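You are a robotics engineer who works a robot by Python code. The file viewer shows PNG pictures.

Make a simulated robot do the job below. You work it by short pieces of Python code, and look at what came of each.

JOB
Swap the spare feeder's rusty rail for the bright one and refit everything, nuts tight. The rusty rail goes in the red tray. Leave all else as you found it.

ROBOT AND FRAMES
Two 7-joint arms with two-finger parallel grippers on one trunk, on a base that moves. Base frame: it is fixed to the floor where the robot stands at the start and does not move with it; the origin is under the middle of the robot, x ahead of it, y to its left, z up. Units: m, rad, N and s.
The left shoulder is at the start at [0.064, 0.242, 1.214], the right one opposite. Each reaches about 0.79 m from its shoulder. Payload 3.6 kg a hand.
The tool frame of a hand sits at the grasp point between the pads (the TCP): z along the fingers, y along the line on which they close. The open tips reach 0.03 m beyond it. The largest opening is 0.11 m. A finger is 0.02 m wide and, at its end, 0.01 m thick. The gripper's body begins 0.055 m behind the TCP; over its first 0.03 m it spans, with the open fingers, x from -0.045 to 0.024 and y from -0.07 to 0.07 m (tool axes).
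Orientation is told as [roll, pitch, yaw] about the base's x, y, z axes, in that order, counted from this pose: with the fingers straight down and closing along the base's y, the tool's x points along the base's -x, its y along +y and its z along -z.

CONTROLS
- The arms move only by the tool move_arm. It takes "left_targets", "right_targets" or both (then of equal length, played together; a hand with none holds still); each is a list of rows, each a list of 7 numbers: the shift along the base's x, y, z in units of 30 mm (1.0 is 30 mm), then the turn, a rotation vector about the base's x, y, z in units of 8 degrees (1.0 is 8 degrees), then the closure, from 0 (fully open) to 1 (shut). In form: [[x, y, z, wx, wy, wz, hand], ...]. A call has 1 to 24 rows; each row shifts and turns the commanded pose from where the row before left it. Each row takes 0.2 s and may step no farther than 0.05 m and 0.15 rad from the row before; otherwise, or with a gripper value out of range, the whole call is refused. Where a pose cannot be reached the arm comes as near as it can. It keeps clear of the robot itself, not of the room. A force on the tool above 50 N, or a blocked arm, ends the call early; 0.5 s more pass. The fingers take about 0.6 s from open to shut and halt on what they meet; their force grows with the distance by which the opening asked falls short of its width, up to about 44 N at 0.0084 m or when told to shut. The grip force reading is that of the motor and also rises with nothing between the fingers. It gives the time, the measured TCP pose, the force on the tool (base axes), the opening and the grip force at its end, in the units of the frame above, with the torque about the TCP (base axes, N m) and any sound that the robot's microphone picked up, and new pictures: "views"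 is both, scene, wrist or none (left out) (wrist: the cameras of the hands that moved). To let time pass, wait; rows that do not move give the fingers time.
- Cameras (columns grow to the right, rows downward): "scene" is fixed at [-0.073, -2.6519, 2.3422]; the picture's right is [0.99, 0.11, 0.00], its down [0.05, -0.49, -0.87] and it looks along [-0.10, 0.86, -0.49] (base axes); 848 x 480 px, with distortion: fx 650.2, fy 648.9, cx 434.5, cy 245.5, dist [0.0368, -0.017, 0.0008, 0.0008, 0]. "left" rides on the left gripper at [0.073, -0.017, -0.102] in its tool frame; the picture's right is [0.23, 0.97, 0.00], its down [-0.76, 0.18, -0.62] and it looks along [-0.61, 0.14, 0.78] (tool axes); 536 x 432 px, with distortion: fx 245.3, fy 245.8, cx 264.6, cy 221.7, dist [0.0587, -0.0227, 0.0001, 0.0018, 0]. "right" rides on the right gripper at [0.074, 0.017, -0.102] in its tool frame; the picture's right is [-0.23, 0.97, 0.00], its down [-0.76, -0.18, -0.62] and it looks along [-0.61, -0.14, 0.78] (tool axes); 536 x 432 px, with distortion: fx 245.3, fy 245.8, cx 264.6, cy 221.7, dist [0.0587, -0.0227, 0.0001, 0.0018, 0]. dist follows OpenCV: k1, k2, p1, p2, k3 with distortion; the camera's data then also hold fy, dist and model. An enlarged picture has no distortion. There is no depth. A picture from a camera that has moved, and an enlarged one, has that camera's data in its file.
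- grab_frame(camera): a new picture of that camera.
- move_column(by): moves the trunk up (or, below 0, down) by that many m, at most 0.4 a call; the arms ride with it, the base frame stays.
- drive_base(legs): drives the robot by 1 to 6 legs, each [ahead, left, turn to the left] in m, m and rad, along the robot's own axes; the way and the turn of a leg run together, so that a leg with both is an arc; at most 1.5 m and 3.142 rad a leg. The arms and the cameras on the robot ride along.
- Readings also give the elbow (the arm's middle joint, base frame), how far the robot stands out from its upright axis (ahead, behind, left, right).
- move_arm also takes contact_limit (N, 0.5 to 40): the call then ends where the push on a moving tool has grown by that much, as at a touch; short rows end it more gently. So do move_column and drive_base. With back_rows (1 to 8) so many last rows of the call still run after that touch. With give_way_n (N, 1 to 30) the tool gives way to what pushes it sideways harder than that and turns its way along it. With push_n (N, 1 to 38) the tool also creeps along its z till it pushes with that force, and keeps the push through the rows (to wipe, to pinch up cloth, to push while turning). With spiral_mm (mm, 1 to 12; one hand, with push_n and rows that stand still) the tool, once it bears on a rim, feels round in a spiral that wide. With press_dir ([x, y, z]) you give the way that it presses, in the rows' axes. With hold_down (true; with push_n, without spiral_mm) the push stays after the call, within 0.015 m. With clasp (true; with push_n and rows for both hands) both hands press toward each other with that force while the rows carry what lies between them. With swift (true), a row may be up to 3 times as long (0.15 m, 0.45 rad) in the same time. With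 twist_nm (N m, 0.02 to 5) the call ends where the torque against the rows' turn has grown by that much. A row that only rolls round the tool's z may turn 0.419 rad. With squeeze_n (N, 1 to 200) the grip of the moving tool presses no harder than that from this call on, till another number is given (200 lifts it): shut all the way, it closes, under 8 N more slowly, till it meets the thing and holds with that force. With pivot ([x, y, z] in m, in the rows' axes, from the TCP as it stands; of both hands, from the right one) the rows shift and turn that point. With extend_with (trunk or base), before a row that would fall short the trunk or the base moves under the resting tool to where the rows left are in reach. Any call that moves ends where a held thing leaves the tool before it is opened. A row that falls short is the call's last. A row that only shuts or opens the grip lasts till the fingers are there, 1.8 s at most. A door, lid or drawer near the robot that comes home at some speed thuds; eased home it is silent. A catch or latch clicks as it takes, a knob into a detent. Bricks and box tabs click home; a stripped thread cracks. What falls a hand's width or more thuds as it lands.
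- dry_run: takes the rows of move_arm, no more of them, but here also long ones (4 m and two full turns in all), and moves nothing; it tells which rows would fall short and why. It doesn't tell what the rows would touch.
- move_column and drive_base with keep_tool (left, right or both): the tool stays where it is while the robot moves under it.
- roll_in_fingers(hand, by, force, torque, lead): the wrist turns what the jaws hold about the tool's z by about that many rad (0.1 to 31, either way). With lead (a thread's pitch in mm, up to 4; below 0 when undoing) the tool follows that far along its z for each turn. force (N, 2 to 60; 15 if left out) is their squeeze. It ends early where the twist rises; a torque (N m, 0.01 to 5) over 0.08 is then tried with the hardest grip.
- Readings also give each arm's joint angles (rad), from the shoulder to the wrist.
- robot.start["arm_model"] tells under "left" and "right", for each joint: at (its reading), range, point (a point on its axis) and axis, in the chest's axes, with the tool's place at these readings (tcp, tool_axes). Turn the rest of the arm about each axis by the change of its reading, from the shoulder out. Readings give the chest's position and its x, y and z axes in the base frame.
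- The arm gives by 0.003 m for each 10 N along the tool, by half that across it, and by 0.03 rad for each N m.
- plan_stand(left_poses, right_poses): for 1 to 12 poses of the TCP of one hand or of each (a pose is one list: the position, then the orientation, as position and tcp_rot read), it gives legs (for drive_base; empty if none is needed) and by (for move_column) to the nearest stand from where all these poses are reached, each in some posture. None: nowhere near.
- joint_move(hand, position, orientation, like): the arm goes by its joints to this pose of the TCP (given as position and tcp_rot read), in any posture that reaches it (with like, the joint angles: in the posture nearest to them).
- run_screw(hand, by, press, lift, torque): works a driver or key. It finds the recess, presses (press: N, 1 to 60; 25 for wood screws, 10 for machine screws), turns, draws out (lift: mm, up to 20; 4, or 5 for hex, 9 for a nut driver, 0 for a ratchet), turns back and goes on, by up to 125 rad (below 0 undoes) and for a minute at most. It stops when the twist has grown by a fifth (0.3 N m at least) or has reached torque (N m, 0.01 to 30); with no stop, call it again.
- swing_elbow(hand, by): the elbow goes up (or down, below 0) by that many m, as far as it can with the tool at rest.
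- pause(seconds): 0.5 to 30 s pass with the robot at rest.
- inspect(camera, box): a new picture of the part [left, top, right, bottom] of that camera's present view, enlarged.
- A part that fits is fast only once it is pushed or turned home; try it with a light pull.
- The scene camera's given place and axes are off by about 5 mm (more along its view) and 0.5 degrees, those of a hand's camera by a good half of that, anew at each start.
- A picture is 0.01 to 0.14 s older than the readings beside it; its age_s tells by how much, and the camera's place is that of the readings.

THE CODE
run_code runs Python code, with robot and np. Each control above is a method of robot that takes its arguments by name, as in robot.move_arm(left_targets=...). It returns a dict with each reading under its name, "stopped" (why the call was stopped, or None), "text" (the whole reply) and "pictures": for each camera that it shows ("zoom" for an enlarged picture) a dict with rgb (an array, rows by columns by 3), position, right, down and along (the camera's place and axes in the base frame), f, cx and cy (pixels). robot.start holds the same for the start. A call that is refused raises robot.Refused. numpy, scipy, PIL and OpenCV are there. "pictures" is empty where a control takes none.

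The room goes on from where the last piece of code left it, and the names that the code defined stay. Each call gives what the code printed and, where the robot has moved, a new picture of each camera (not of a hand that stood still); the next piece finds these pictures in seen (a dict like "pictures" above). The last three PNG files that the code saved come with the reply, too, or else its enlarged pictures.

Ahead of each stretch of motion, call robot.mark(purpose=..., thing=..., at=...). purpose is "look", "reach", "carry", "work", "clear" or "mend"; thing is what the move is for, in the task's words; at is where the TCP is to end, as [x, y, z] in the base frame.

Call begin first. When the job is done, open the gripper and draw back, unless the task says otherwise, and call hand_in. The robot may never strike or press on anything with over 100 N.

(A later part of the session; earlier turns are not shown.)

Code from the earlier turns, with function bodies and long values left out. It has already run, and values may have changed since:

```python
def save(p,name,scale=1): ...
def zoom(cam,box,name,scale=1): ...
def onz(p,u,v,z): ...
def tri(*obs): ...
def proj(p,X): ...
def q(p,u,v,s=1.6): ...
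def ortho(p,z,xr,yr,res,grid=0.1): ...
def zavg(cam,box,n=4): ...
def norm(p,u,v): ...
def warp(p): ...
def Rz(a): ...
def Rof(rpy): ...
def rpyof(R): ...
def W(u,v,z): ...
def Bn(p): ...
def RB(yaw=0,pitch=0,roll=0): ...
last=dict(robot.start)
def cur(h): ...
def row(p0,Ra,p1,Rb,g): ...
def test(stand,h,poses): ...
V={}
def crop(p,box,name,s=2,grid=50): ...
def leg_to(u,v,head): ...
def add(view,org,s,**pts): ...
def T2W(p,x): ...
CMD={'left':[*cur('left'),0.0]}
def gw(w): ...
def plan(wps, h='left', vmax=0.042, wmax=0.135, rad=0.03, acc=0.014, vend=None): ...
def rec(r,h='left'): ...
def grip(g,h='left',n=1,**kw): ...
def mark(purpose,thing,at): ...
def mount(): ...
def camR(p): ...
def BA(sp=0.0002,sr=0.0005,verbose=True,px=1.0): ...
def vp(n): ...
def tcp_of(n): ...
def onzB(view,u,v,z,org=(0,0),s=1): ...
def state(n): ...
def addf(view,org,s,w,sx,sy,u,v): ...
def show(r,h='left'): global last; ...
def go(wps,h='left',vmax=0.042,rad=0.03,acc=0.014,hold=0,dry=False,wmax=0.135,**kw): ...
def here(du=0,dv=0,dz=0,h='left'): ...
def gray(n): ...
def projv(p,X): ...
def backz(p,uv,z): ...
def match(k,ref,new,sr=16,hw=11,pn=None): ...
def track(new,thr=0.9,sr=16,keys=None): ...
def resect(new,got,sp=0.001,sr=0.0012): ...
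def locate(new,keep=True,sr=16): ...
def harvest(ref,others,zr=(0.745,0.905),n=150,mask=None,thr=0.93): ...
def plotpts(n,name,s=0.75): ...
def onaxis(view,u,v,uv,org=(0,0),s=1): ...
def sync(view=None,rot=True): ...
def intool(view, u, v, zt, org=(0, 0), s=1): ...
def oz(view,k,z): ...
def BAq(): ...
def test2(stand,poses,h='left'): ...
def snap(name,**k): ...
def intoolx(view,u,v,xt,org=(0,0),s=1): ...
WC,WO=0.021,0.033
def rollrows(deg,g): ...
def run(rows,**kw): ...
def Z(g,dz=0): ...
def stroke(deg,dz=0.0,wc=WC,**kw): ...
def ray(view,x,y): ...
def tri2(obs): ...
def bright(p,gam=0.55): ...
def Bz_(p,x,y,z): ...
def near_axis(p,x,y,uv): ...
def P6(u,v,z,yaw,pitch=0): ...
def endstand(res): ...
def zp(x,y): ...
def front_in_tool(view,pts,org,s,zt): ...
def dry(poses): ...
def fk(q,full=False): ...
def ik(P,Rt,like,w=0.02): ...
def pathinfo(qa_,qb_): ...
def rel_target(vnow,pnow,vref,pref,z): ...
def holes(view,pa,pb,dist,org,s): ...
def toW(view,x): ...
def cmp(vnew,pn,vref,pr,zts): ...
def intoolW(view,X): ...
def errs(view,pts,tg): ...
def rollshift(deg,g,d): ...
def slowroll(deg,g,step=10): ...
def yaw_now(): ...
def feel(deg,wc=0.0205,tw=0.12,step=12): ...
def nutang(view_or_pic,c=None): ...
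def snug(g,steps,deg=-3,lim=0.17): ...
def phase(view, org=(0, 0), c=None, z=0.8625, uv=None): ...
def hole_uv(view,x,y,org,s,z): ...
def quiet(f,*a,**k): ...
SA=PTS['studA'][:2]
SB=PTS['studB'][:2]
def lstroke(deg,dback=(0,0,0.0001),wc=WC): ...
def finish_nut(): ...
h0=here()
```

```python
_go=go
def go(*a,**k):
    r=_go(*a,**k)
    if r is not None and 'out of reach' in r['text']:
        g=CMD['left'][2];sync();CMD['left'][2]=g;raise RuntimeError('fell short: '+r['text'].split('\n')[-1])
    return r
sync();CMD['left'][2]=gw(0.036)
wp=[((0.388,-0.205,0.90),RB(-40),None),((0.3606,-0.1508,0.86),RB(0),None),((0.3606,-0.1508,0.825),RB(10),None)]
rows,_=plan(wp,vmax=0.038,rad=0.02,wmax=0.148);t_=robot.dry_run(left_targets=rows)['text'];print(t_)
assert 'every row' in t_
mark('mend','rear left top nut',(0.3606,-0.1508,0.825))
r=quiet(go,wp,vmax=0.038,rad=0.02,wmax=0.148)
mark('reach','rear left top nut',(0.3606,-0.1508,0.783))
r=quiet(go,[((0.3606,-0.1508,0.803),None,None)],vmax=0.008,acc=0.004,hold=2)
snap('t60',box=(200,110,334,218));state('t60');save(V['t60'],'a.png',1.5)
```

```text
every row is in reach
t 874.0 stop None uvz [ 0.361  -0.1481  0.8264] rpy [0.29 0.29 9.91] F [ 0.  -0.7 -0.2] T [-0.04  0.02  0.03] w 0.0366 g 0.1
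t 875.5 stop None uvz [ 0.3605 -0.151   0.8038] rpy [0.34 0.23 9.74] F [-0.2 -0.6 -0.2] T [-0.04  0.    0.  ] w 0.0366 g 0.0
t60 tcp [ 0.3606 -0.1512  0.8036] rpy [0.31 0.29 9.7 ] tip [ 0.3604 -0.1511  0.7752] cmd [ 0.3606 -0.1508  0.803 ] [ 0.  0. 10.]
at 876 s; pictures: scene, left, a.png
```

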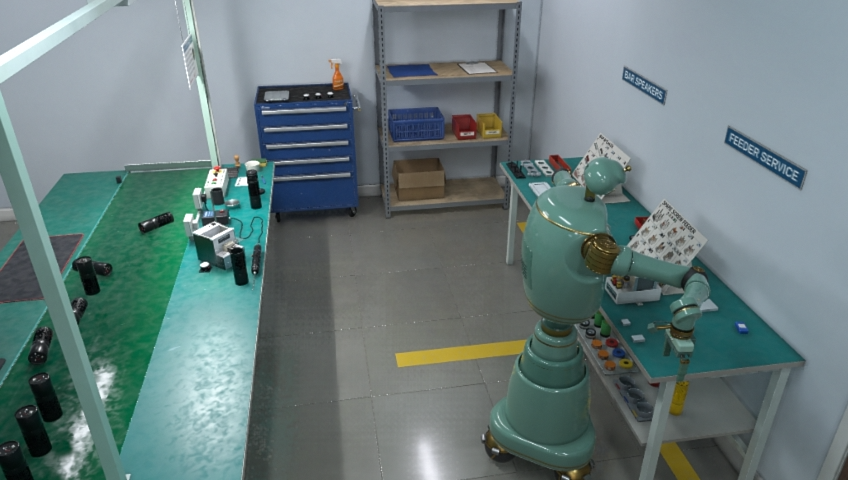

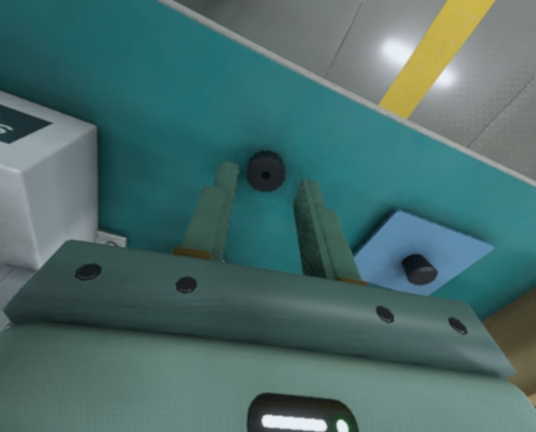

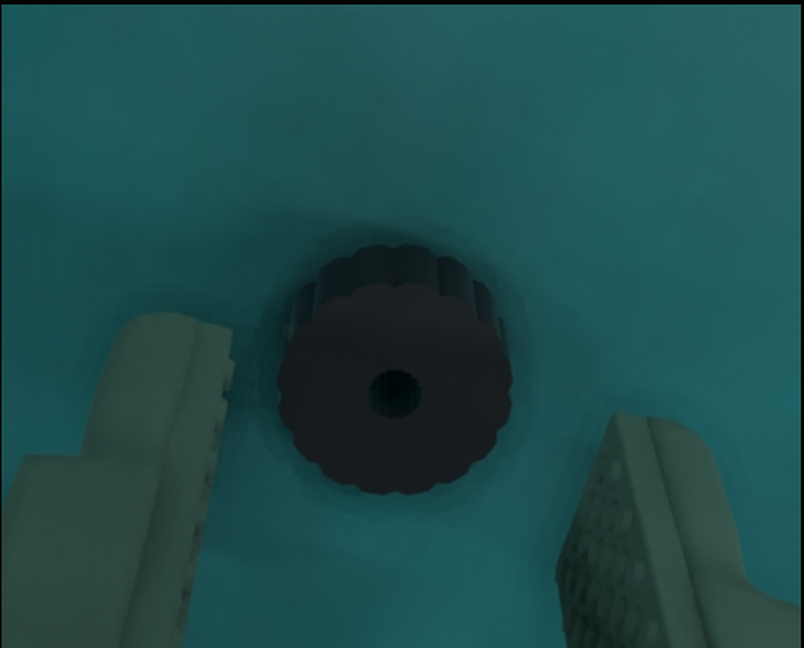

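```python
def okgo(wp,**k):
    kk={a:b for a,b in k.items() if a in ('vmax','rad','acc','wmax')}
    rows,_=plan(wp,**kk);t_=robot.dry_run(left_targets=rows[:24])['text'];assert 'every row' in t_,t_
    return quiet(go,wp,**k)
n_=onzB('t60',395,394,0.765,(0,0),1.5);t_=Bn(tcp_of('t60')[0]);print(n_,n_-t_)
h0=here();tg=h0[:2]+0.6*(n_-t_)[:2]+0.4*(n_-h0)[:2];print(tg)
r=quiet(go,[((tg[0],tg[1],0.795),RB(10,-0.15,-0.15),None),((tg[0],tg[1],0.7828),None,None)],vmax=0.006,acc=0.003,rad=0.003,hold=2)
quiet(grip,gw(0.019),n=2)
snap('t61',box=(200,125,334,233));state('t61');save(V['t61'],'b.png',1.5);ZN=Bn(tcp_of('t61')[0])[2]-0.765
mark('carry','rear left top nut',(SB[0],SB[1],0.9212))
h0=here()
r=okgo([((h0[0]+0.01,h0[1]-0.002,0.86),None,None),((0.47,-0.19,0.955),None,None),((SB[0],SB[1],0.96),None,None),((SB[0],SB[1],0.947),None,None)],vmax=0.035,rad=0.035,acc=0.011)
r=quiet(go,[((SB[0],SB[1],0.9325),None,None)],vmax=0.004,acc=0.003,hold=4)
snap('t62');locate('t62');crop(V['t62'],(800,450,1350,950),'a.png',2,50);print(ZN)
```

```text
[ 0.3592 -0.1522  0.765 ] [-0.0014 -0.001  -0.0386]
[ 0.3592 -0.152 ]
t 877.0 stop None uvz [ 0.3593 -0.1519  0.7825] rpy [ 0.11 -0.17  9.74] F [ 0.7 -0.7  0. ] T [ 0.02 -0.01  0.01] w 0.0366 g 0.1
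t 878.1 stop None uvz [ 0.3591 -0.1516  0.7825] rpy [ 0.11 -0.17  9.74] F [ 0.5  0.2 -0.5] T [-0.01 -0.03  0.  ] w 0.0235 g 21.7
t61 tcp [ 0.3593 -0.1534  0.7819] rpy [ 0.21 -0.1   9.74] tip [ 0.3594 -0.1532  0.7535] cmd [ 0.3592 -0.152   0.7828] [-0.15 -0.15 10.  ]
t 880.9 stop None uvz [ 0.5406 -0.2602  0.9488] rpy [ 0.11 -0.17  9.74] F [ 0.6 -0.5 -0.5] T [-0.   -0.01  0.  ] w 0.0235 g 21.7
t 882.8 stop None uvz [ 0.5413 -0.2599  0.9322] rpy [ 0.11 -0.17  9.74] F [-0.3 -0.1 -0.4] T [ 0.01 -0.    0.03] w 0.0235 g 21.3
t62 n 63 / 66 rms 0.59 corr [ 0.4  0.6  0.3  0.5 -0.6 -0.9]
t62 tcp [ 0.5413 -0.2607  0.9325] rpy [ 0.21 -0.23  9.72] tip [ 0.5414 -0.2606  0.9041] cmd [ 0.5414 -0.2604  0.9325] [-0.15 -0.15 10.  ]
0.01685529177707279
at 883 s; pictures: scene, left, b.png, a.png
```

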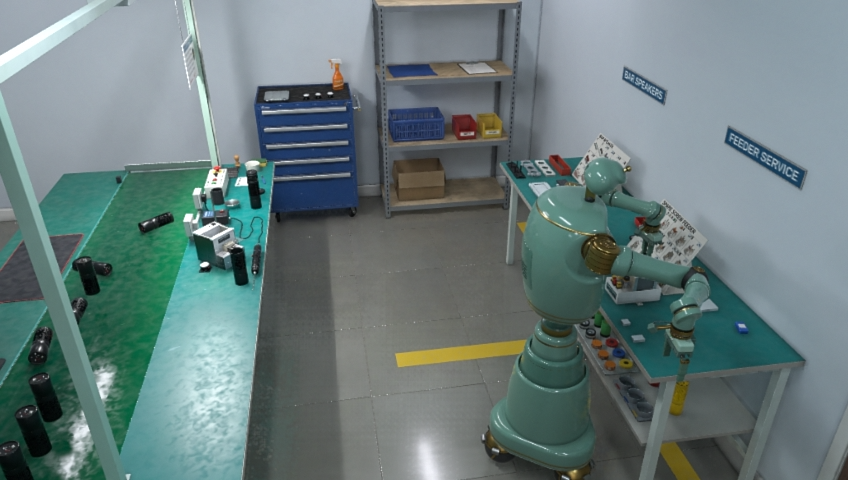

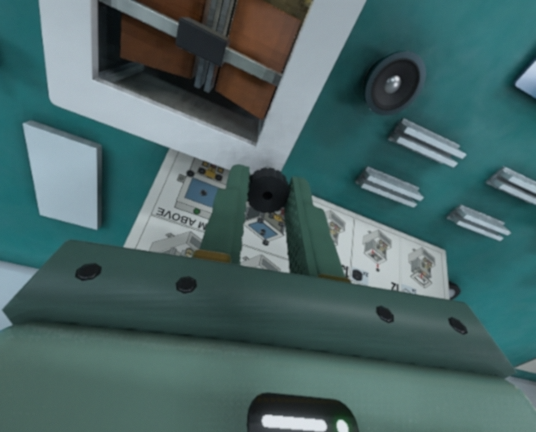

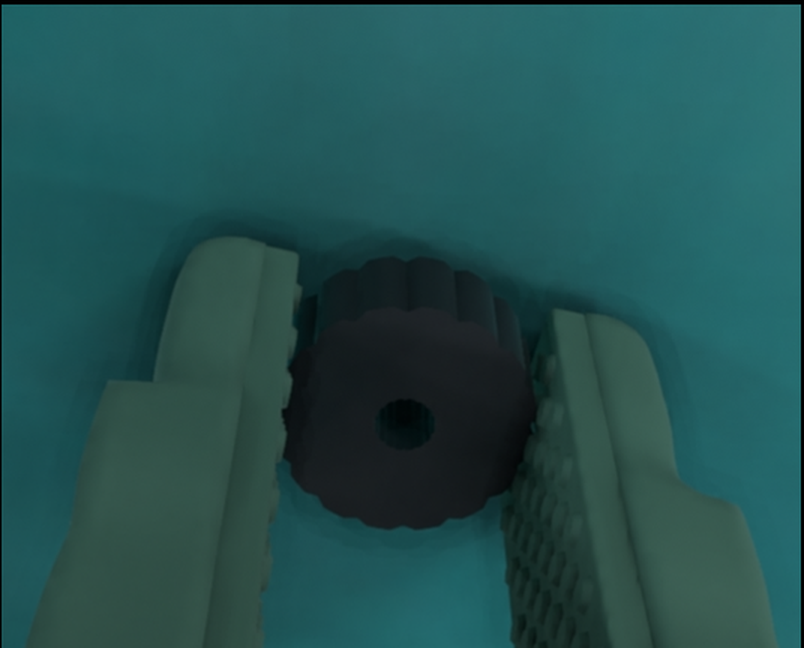

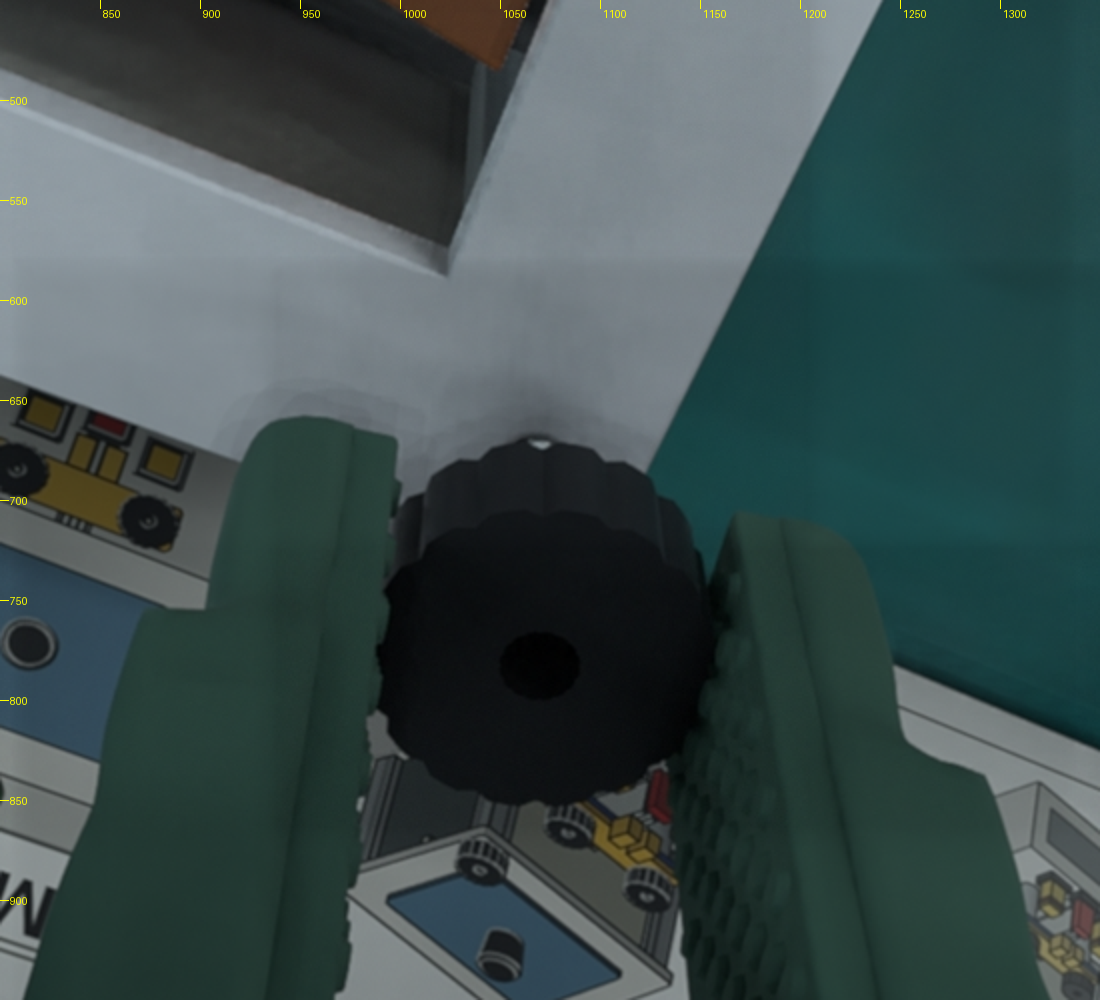

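```python
NUT=intool('t62',540,665,0.0172,(800,450),2)+[0,0,0.014];e=errs('t62',[NUT],[SB])[0];print(NUT,e)
h0=here()
r=quiet(go,[((h0[0]-0.68*e[0],h0[1]-0.68*e[1],h0[2]-0.0015),None,None),((h0[0]-0.68*e[0],h0[1]-0.68*e[1],0.9185),None,None)],vmax=0.002,acc=0.0008,rad=0.0005,contact_limit=5,hold=2)
snap('t63');locate('t63');print(errs('t63',[NUT],[SB]));crop(V['t63'],(800,450,1350,950),'a.png',2,50)
rows=rollrows(-200,1)+rollrows(200,1);print(robot.dry_run(left_targets=rows)['text'])
```

```text
[0.0003 0.0002 0.0312] [-0.0004 -0.0001  0.9013]
t 885.0 stop row 8 the force on the tool changed uvz [ 0.5408 -0.2597  0.9205] rpy [ 0.23 -0.06  9.74] F [-1.8  1.3  0.9] T [-0.03  0.05  0.04] w 0.0237 g 21.3
t63 n 65 / 66 rms 0.65 corr [-0.1 -0.6  0.6  0.1 -1.3 -1.2]
t63 tcp [ 0.5413 -0.2605  0.9211] rpy [ 0.19 -0.15  9.77] tip [ 0.5413 -0.2604  0.8927] cmd [ 0.5417 -0.2603  0.9205] [-0.15 -0.15 10.  ]
[array([-0.0005,  0.0002,  0.8899])]
every row is in reach
at 885 s; pictures: scene, left, a.png
```

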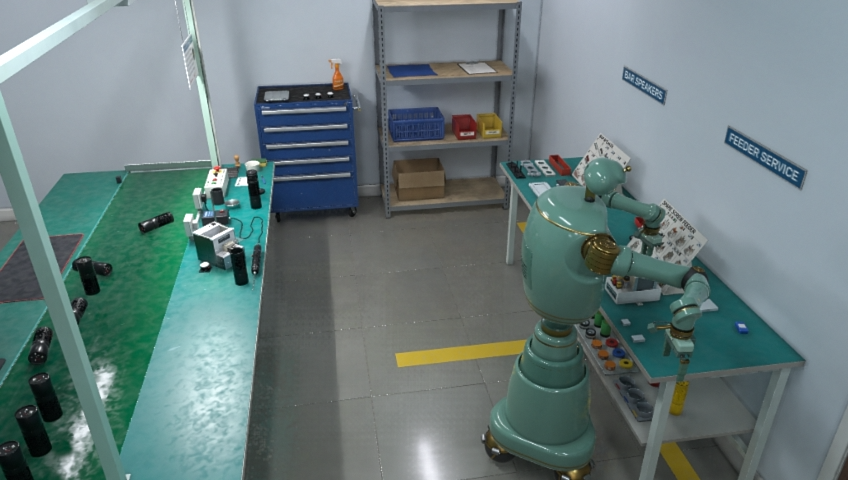

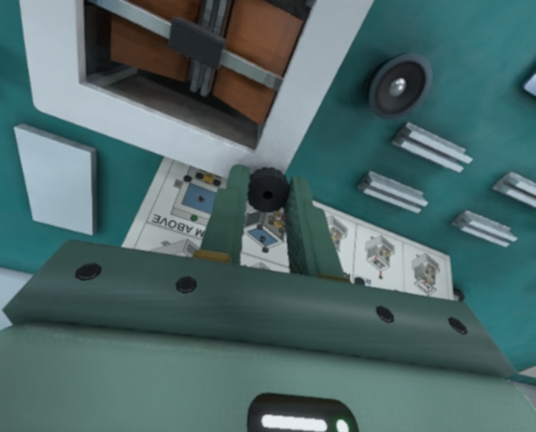

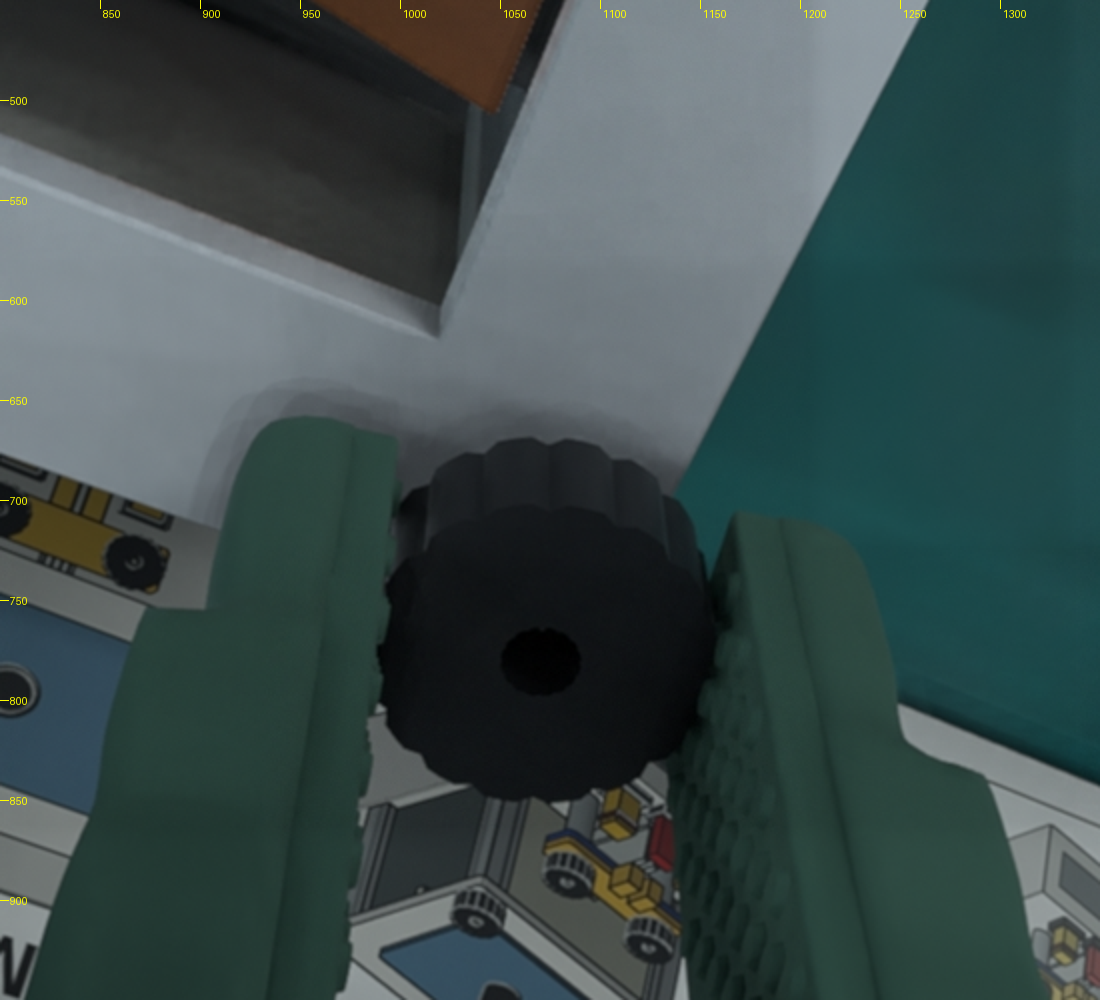

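```python
mark('work','rear left top nut',(SB[0],SB[1],0.9188))
r=quiet(run,Z(gw(0.019),-0.0007)+rollshift(-200,gw(0.019),(-0.0006,0.0002,-0.00045))+Z(gw(0.019)))
r=quiet(lstroke,-200,(0.0002,0,0.0007))
ok=True
for i in range(4):
    r=quiet(lstroke,-200)
    if r['stopped'] or abs(last['left_wrist_torque'][2])>0.12 or 'out of reach' in r['text']: ok=False;break
if ok: r=finish_nut()
snap('t64');locate('t64');crop(V['t64'],(800,450,1350,950),'a.png',2,50)
```

```text
t 887.5 stop None uvz [ 0.5394 -0.2592  0.9208] rpy [  0.46  -0.11 169.61] F [-3.5  1.  -1.7] T [ 0.03  0.12 -0.01] w 0.0237 g 21.2
t 894.2 stop None uvz [ 0.539  -0.2591  0.9211] rpy [  0.34  -0.11 169.61] F [-4.  -1.   0.3] T [0.03 0.12 0.02] w 0.0241 g 15.4
t 899.9 stop None uvz [ 0.5401 -0.2596  0.9207] rpy [  0.4    0.17 169.72] F [-0.7 -2.6 -0.4] T [-0.06  0.05  0.01] w 0.0239 g 11.5
t 905.6 stop None uvz [ 0.5398 -0.2596  0.9217] rpy [  0.46   0.34 169.61] F [-1.6  0.6  0.7] T [-0.03  0.07 -0.01] w 0.0239 g 14.5
t 911.2 stop None uvz [ 0.5394 -0.2594  0.9221] rpy [  0.52  -0.06 169.72] F [-3.3 -0.1  0.4] T [0.04 0.1  0.03] w 0.024 g 14.0
t 916.8 stop None uvz [ 0.5384 -0.2598  0.9215] rpy [  0.52  -0.23 169.49] F [-6.4  1.4 -0.1] T [0.02 0.18 0.  ] w 0.0237 g 11.0
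t 920.9 stop None uvz [ 0.5418 -0.2596  0.9217] rpy [ 0.4  -0.17 10.2 ] F [1.1 3.1 0.6] T [-0.06 -0.07 -0.02] w 0.0242 g 17.0
t 924.0 stop None uvz [ 0.5389 -0.2593  0.9215] rpy [  0.4   -0.11 169.66] F [-4.4  0.5  0.4] T [0.03 0.15 0.01] w 0.0242 g 17.4
None 169.66246404412507
t 926.8 stop None uvz [ 0.541  -0.2611  0.9219] rpy [  0.57  -0.17 -74.77] F [-2.3 -0.8  0.3] T [-0.05  0.01  0.04] w 0.0238 g 44.0
[-0.05, 0.0, 0.04] 44.0 -74.77194867798788
t 932.5 stop row 15 the torque grew uvz [ 0.5397 -0.2587  0.9212] rpy [   0.29   -0.4  -146.05] F [-0.9  0.2  1.4] T [ 0.03  0.12 -0.11] w 0.0238 g 44.3
[0.0, 0.12, -0.11] turned 71.2759497142744 stopped in row 15 (left hand): the torque grew by the amount asked; the commanded pose is now the measured one
t64 n 10 / 21 rms 1.27 corr [-0.9 -0.9 -0.3  2.  -1.2 -0. ]
t64 tcp [ 0.5397 -0.2605  0.9208] rpy [   0.36   -0.35 -146.17] tip [ 0.5397 -0.2608  0.8925] cmd [ 0.5402 -0.2594  0.9212] [   0.33   -0.44 -146.11]
at 933 s; pictures: scene, left, a.png
```

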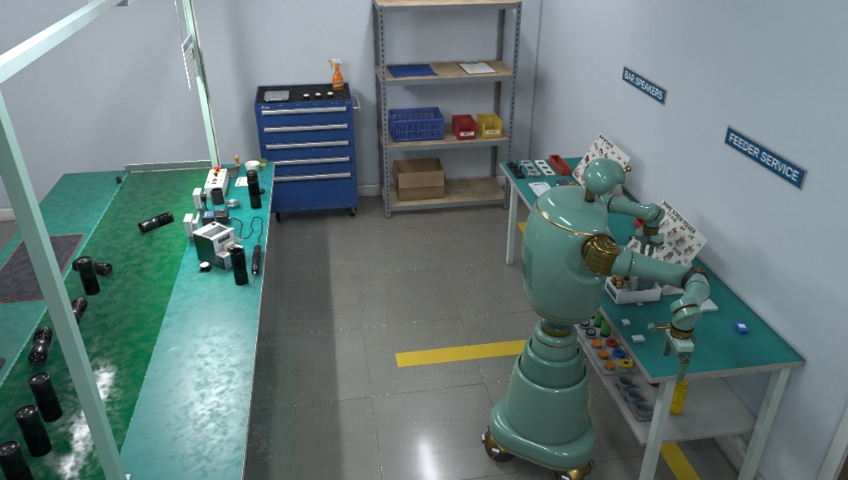

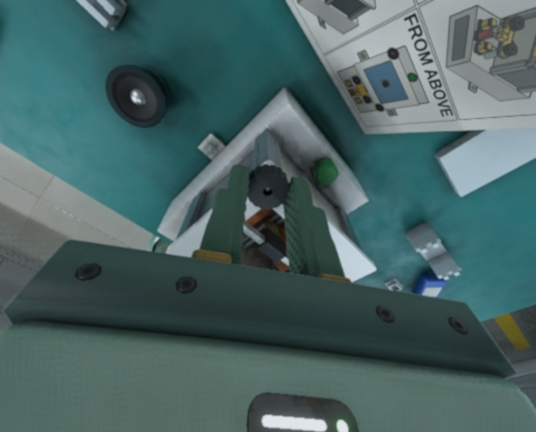

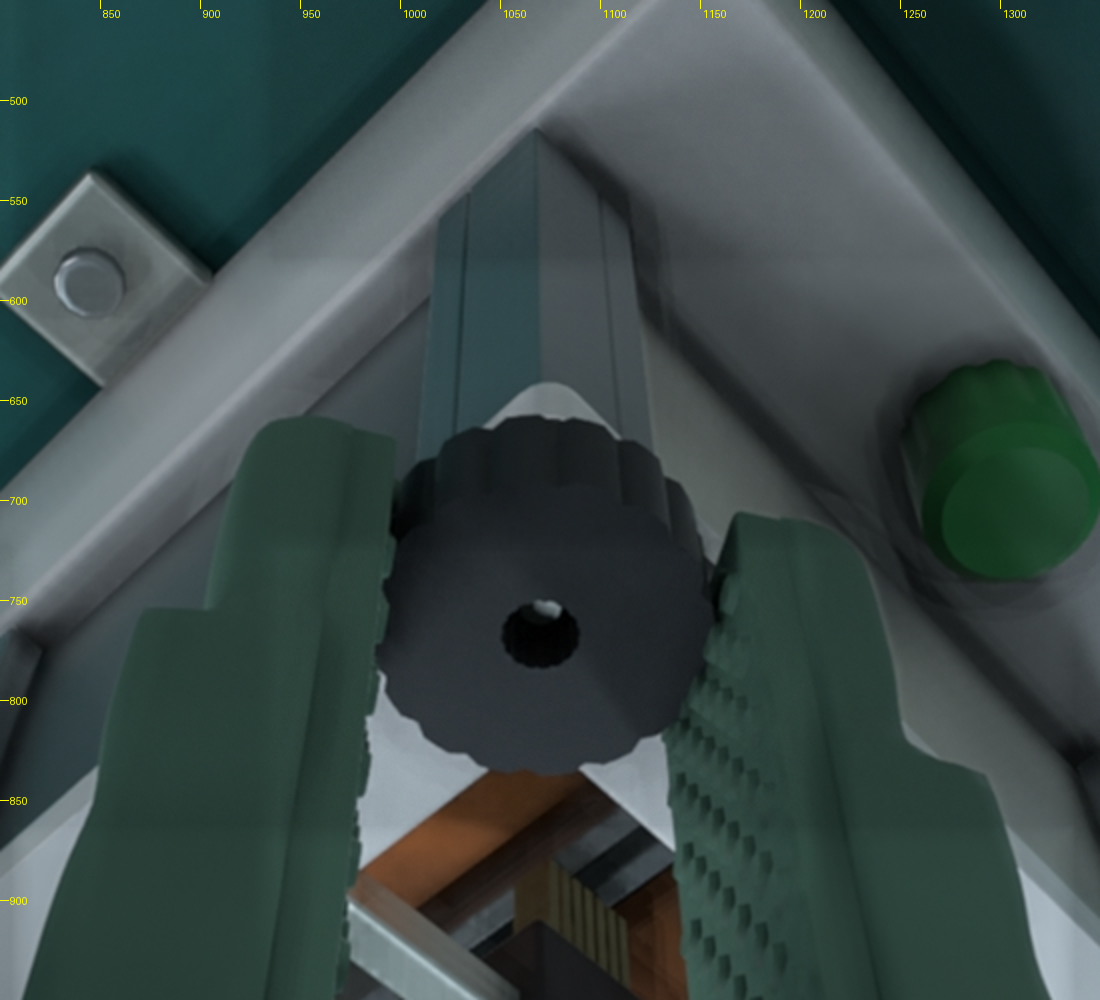

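```python
print('nut top',onaxis('t64',541,634,SB,(800,450),2))
mark('clear','rear left top nut',(SB[0],SB[1],0.955))
quiet(grip,gw(0.034),n=2)
mark('reach','blue lid',(0.39,-0.005,0.7948))
h0=here()
r=okgo([((h0[0],h0[1],0.955),RB(-140),None),((0.47,-0.13,0.945),RB(-55),gw(0.038)),((0.395,-0.012,0.89),RB(-2),None),((0.39,-0.005,0.85),RB(0.3),None)],vmax=0.038,rad=0.025,wmax=0.148)
r=quiet(go,[((0.39,-0.005,0.825),None,None)],vmax=0.008,acc=0.004,hold=2)
snap('t65');locate('t65');crop(V['t65'],(600,300,1600,1100),'a.png',1.1,100);print(V['lid_down']['rgb'].shape,V['lid_grip']['rgb'].shape);save(V['lid_down'],'b.png',0.9 if V['lid_down']['rgb'].shape[1]<1500 else 0.55);save(V['lid_grip'],'c.png',0.9 if V['lid_grip']['rgb'].shape[1]<1500 else 0.55);state('lid_down');state('lid_grip')
```

```text
nut top [ 0.5409 -0.2599  0.9012]
t 933.5 stop None uvz [ 0.5402 -0.2589  0.9208] rpy [   0.29   -0.52 -146.05] F [ 0.2  0.2 -0.6] T [-0.02  0.02 -0.01] w 0.0337 g 0.0
t 938.1 stop None uvz [ 0.388  -0.0046  0.8494] rpy [-0.34 -0.06  0.4 ] F [-0.5 -0.4  0. ] T [-0.01  0.    0.  ] w 0.0383 g 0.1
t 939.6 stop None uvz [ 0.3894 -0.0041  0.8257] rpy [-0.23 -0.06  0.29] F [ 0.6  0.7 -0.3] T [-0.04  0.   -0.03] w 0.0383 g 0.1
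few []
t65 tcp [ 0.3888 -0.0044  0.824 ] rpy [-0.25 -0.06  0.28] tip [ 0.3888 -0.0046  0.7956] cmd [ 0.39  -0.005  0.825] [0.  0.  0.3]
(1000, 1080, 3) (1000, 1080, 3)
lid_down tcp [ 0.3891 -0.0055  0.7934] rpy [-0.05  0.1   0.52] tip [ 0.389  -0.0056  0.765 ] cmd [ 0.39  -0.005  0.825] [0.  0.  0.3]
lid_grip tcp [ 0.4943 -0.3186  0.9253] rpy [0.02 0.11 0.49] tip [ 0.4942 -0.3186  0.8969] cmd [ 0.39  -0.005  0.825] [0.  0.  0.3]
at 940 s; pictures: scene, left, a.png, b.png, c.png
```

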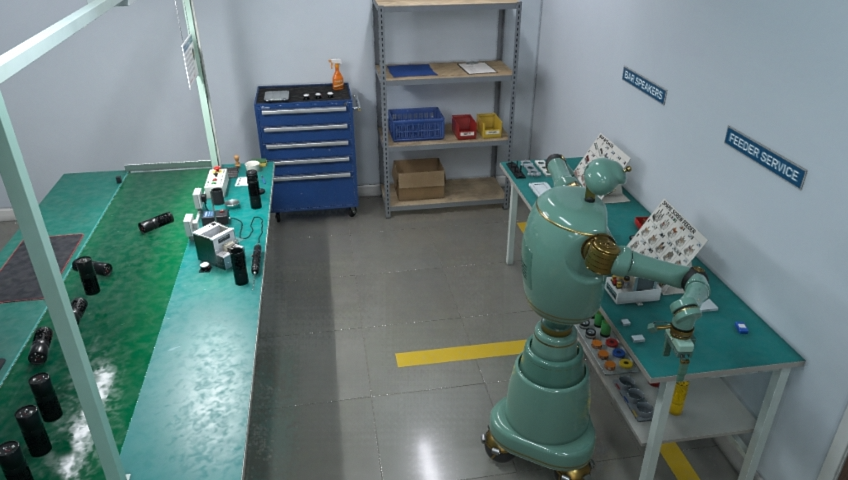

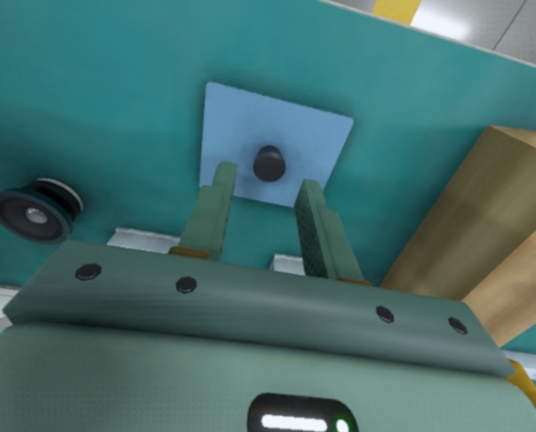

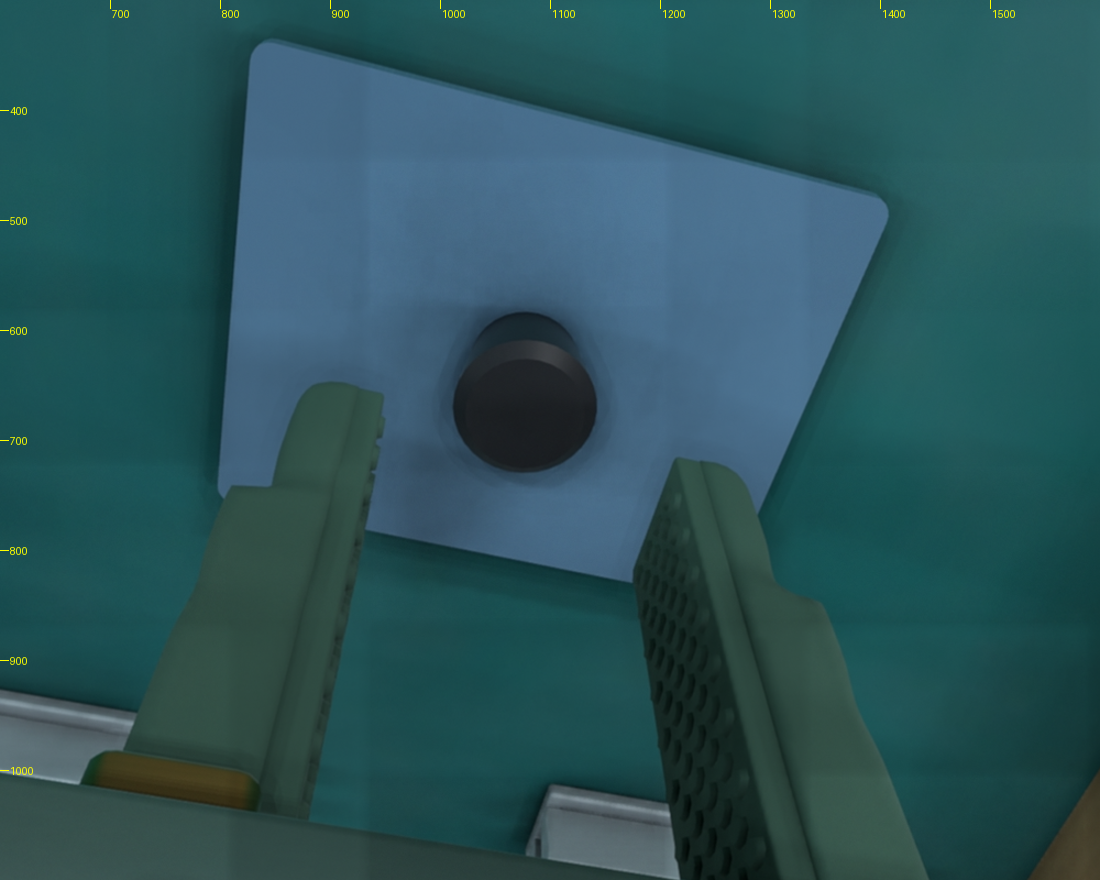

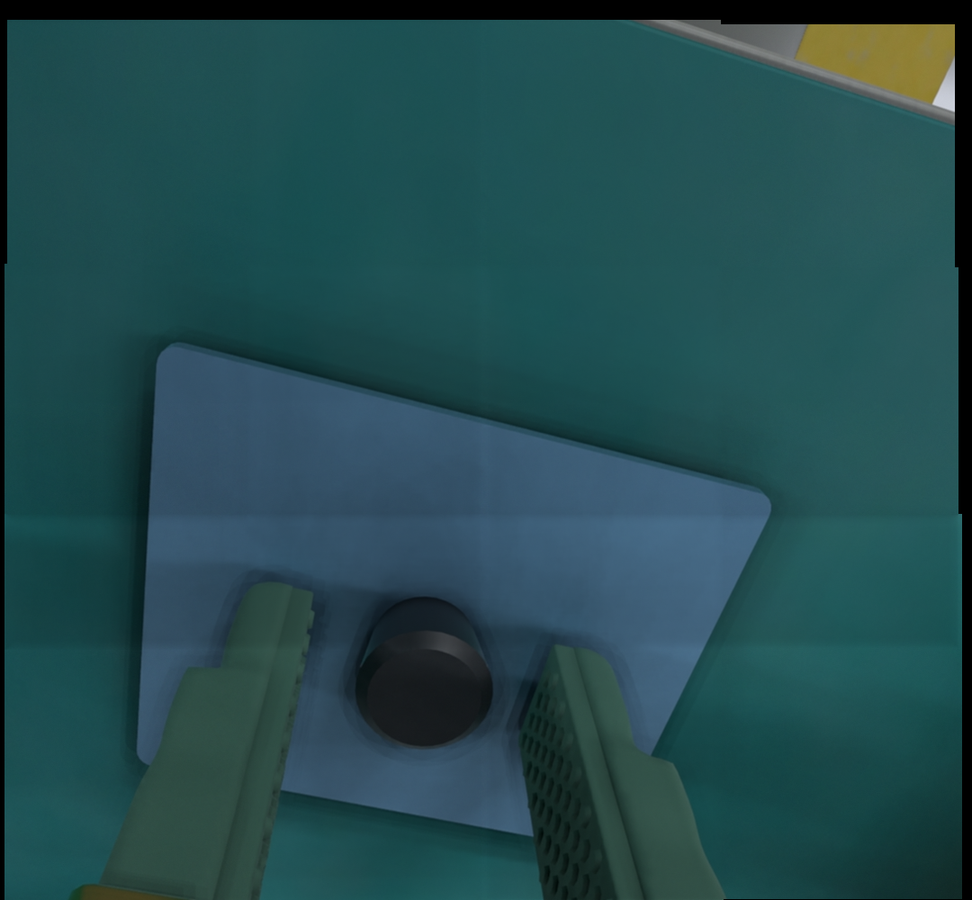

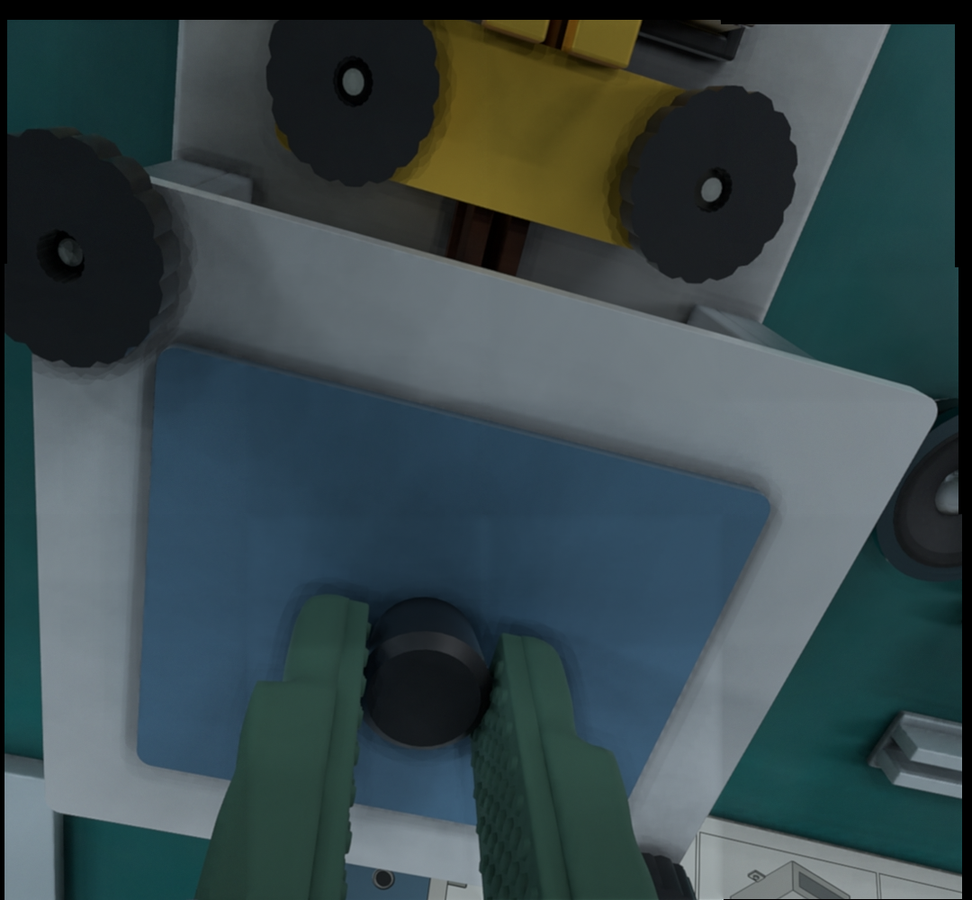

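```python
r=quiet(go,[((0.3903,-0.0053,0.7942),RB(0.5),None)],vmax=0.008,acc=0.004,hold=2)
quiet(grip,1.0,n=2,squeeze_n=25)
snap('t66',box=(150,60,400,260));state('t66')
mark('carry','blue lid',(0.4948,-0.3195,0.9255))
h0=here()
r=okgo([((h0[0]+0.003,h0[1]-0.004,0.87),None,None),((0.45,-0.13,0.965),None,None),((0.4948,-0.3195,0.975),None,None),((0.4948,-0.3195,0.96),None,None)],vmax=0.033,rad=0.04,acc=0.01)
r=quiet(go,[((0.4948,-0.3195,0.945),None,None)],vmax=0.004,acc=0.003,hold=4)
snap('t67');locate('t67');crop(V['t67'],(500,50,1750,1100),'a.png',1,100);crop(V['lid_grip'],(-100,50,1150,1100),'b.png',1,100);print(V['lid_grip']['cx'],V['t67']['cx'])
```

```text
t 941.3 stop None uvz [ 0.3891 -0.0045  0.794 ] rpy [-0.23  0.06  0.86] F [0.6 0.6 0.8] T [0.02 0.   0.01] w 0.0383 g 0.1
t 942.7 stop None uvz [ 0.3887 -0.0054  0.7935] rpy [-0.11  0.06  0.86] F [-0.7  0.2  1.1] T [-0.03  0.03 -0.04] w 0.0204 g 21.9
t66 tcp [ 0.3898 -0.0044  0.7935] rpy [ 0.02 -0.07  0.79] tip [ 0.3898 -0.0044  0.7651] cmd [ 0.3903 -0.0053  0.7942] [0.  0.  0.5]
t 946.6 stop None uvz [ 0.4956 -0.3203  0.958 ] rpy [ 0.11 -0.06  0.8 ] F [ 0.  -0.7 -0.7] T [ 0.02  0.02 -0.01] w 0.0204 g 22.0
t 948.4 stop None uvz [ 0.4954 -0.3198  0.9431] rpy [ 0.11 -0.06  0.8 ] F [-0.5  0.4  0.4] T [0.02 0.   0.  ] w 0.0204 g 21.9
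t67 n 55 / 55 rms 0.59 corr [-0.3  0.3 -0.3  1.  -0.4 -0.3]
t67 tcp [ 0.4962 -0.32    0.9434] rpy [0.03 0.01 0.81] tip [ 0.4962 -0.32    0.915 ] cmd [ 0.4948 -0.3195  0.945 ] [0.  0.  0.5]
458.4000000000001 1058.4
at 948 s; pictures: scene, left, a.png, b.png
```

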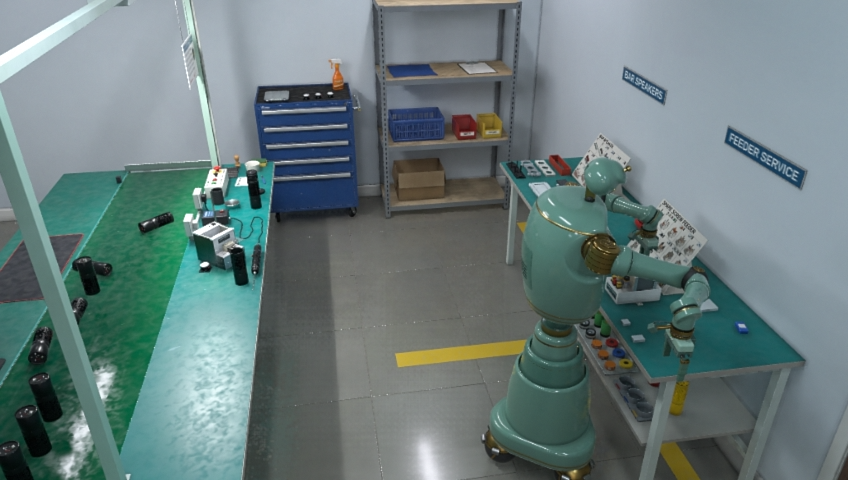

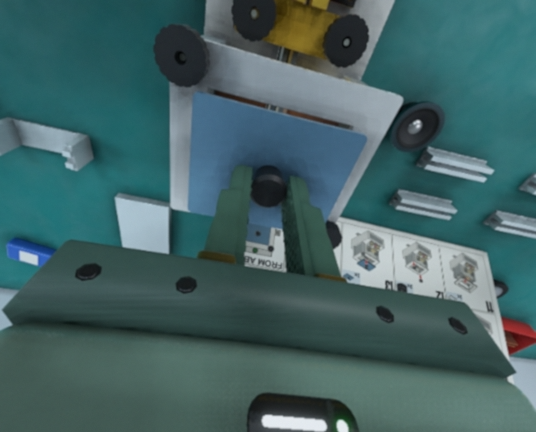

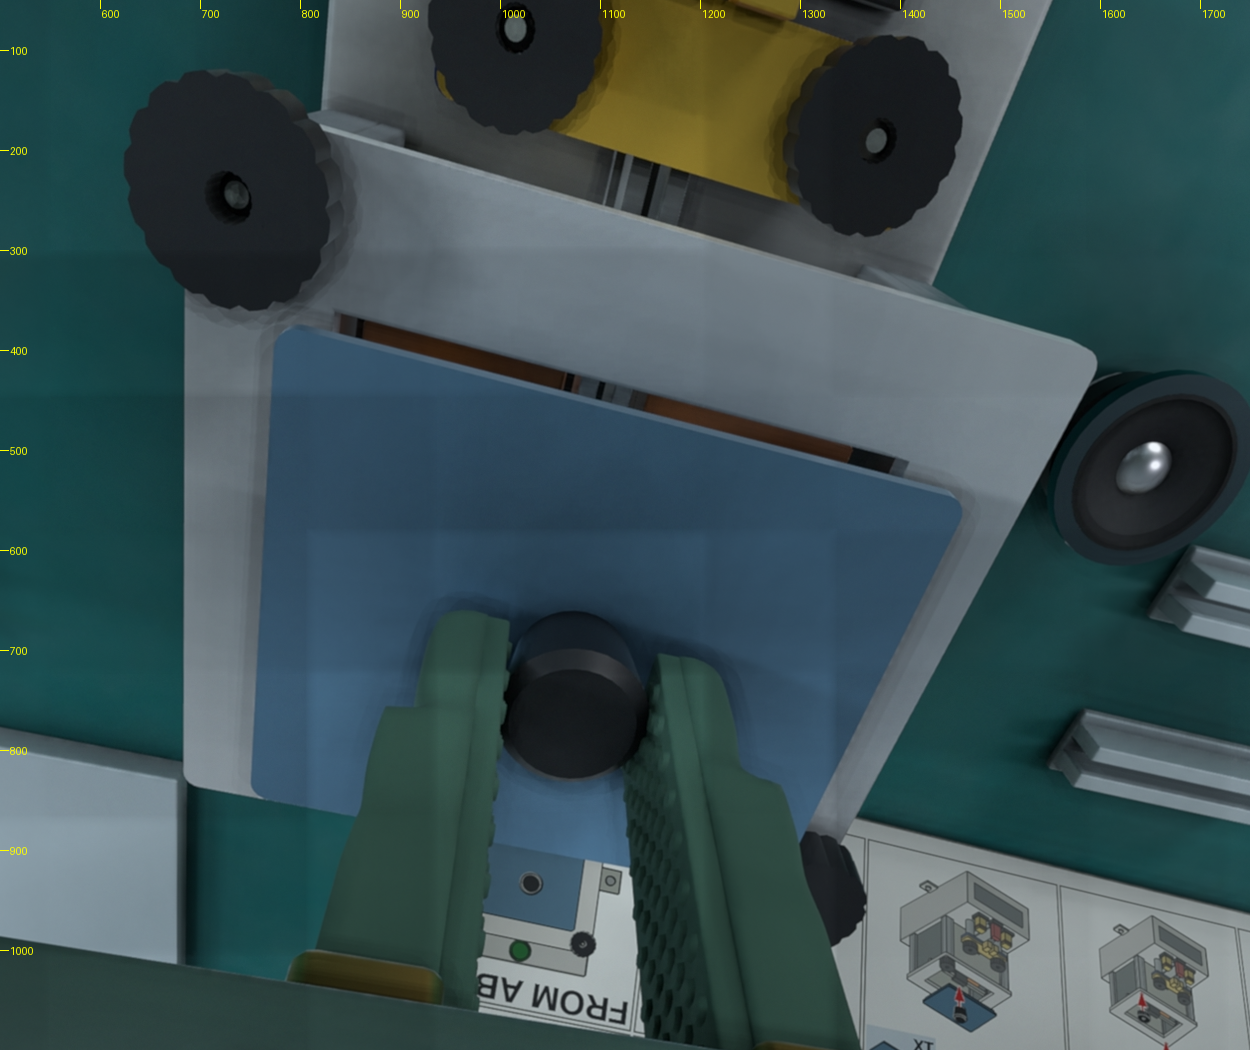

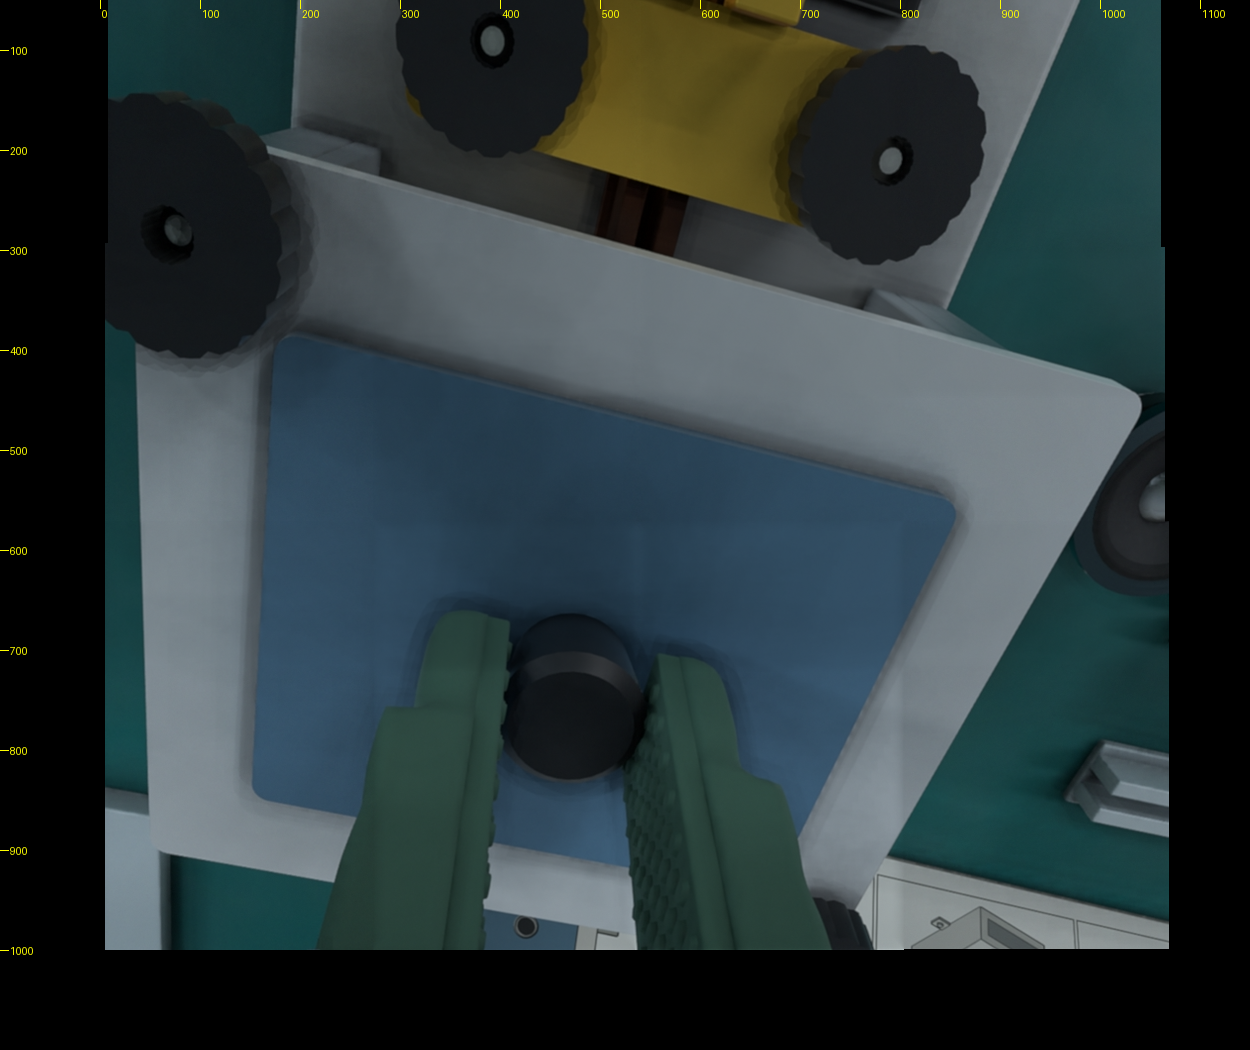

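```python
I=[intool('frame_up',x,y,0.0246,(0,0),1) for x,y in ((1214,542),(1825,693),(1557,1027),(1081,741))];print(np.round(I,4))
wd=np.linalg.norm(I[0]-I[1]);dp=(np.linalg.norm(I[0]-I[3])+np.linalg.norm(I[1]-I[2]))/2;print(wd,dp)
o=(500,50);a=onzB('t67',340,313,0.8868,o,1);b=onzB('t67',910,460,0.8868,o,1);ax=(b-a)/np.linalg.norm(b-a);nrm=np.array([ax[1],-ax[0],0])
OC=(a+b)/2+nrm*dp/2;print(a,b,np.linalg.norm(b-a),'centre',OC,'yaw',np.degrees(np.arctan2(nrm[1],nrm[0])))
print('orig centre',toW('frame_grip',np.mean(I,0)))
for vw,oo,pts in (('t67',(500,50),dict(F1=(320,334),F2=(930,491),R1=(273,370),R2=(251,770),L1=(958,525),L2=(815,812),B1=(280,803),B2=(620,866))),('lid_grip',(-100,50),dict(F1=(320,342),F2=(930,496),R1=(273,370),R2=(252,770),L1=(952,530),L2=(812,812),B1=(280,803),B2=(620,865)))):
    Q={k:intool(vw,*p,0.0353,oo,1) for k,p in pts.items()};print(vw,{k:v[:2].round(4).tolist() for k,v in Q.items()})
    c=np.array([(Q['F1'][0]+Q['F2'][0]+Q['B1'][0]+Q['B2'][0])/4,(Q['R1'][1]+Q['R2'][1]+Q['L1'][1]+Q['L2'][1])/4,0.0353]);print('  centre',c,toW(vw,c),'front edge',toW(vw,Q['F1']),toW(vw,Q['F2']))
    if vw=='t67': LC=c
```

```text
[[ 0.0352  0.0108  0.0246]
 [ 0.0347  0.1013  0.0246]
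 [-0.0351  0.1009  0.0246]
 [ 0.0031  0.0013  0.0246]]
0.09049148745360351 0.05160060112768998
[ 0.4592 -0.3631  0.8868] [ 0.4583 -0.2741  0.8868] 0.08906985221862147 centre [ 0.4845 -0.3183  0.8868] yaw 0.5742058636951878
orig centre [ 0.484  -0.3197  0.8861]
t67 {'F1': [0.0395, -0.0416], 'F2': [0.0389, 0.0423], 'R1': [0.0338, -0.0471], 'R2': [-0.0305, -0.0475], 'L1': [0.0354, 0.0483], 'L2': [-0.0168, 0.0483], 'B1': [-0.0364, -0.0424], 'B2': [-0.0365, 0.0186]}
  centre [0.0014 0.0005 0.0353] [ 0.4948 -0.3195  0.9081] front edge [ 0.4573 -0.3621  0.9081] [ 0.4567 -0.2782  0.9081]
lid_grip {'F1': [0.0385, -0.0415], 'F2': [0.0382, 0.0426], 'R1': [0.0338, -0.0471], 'R2': [-0.0304, -0.0474], 'L1': [0.0345, 0.0478], 'L2': [-0.017, 0.0477], 'B1': [-0.0364, -0.0424], 'B2': [-0.0363, 0.0185]}
  centre [0.001  0.0003 0.0353] [ 0.4932 -0.3183  0.89  ] front edge [ 0.456  -0.3604  0.8901] [ 0.4556 -0.2763  0.8901]
at 948 s; pictures: none, as the robot has not moved
```

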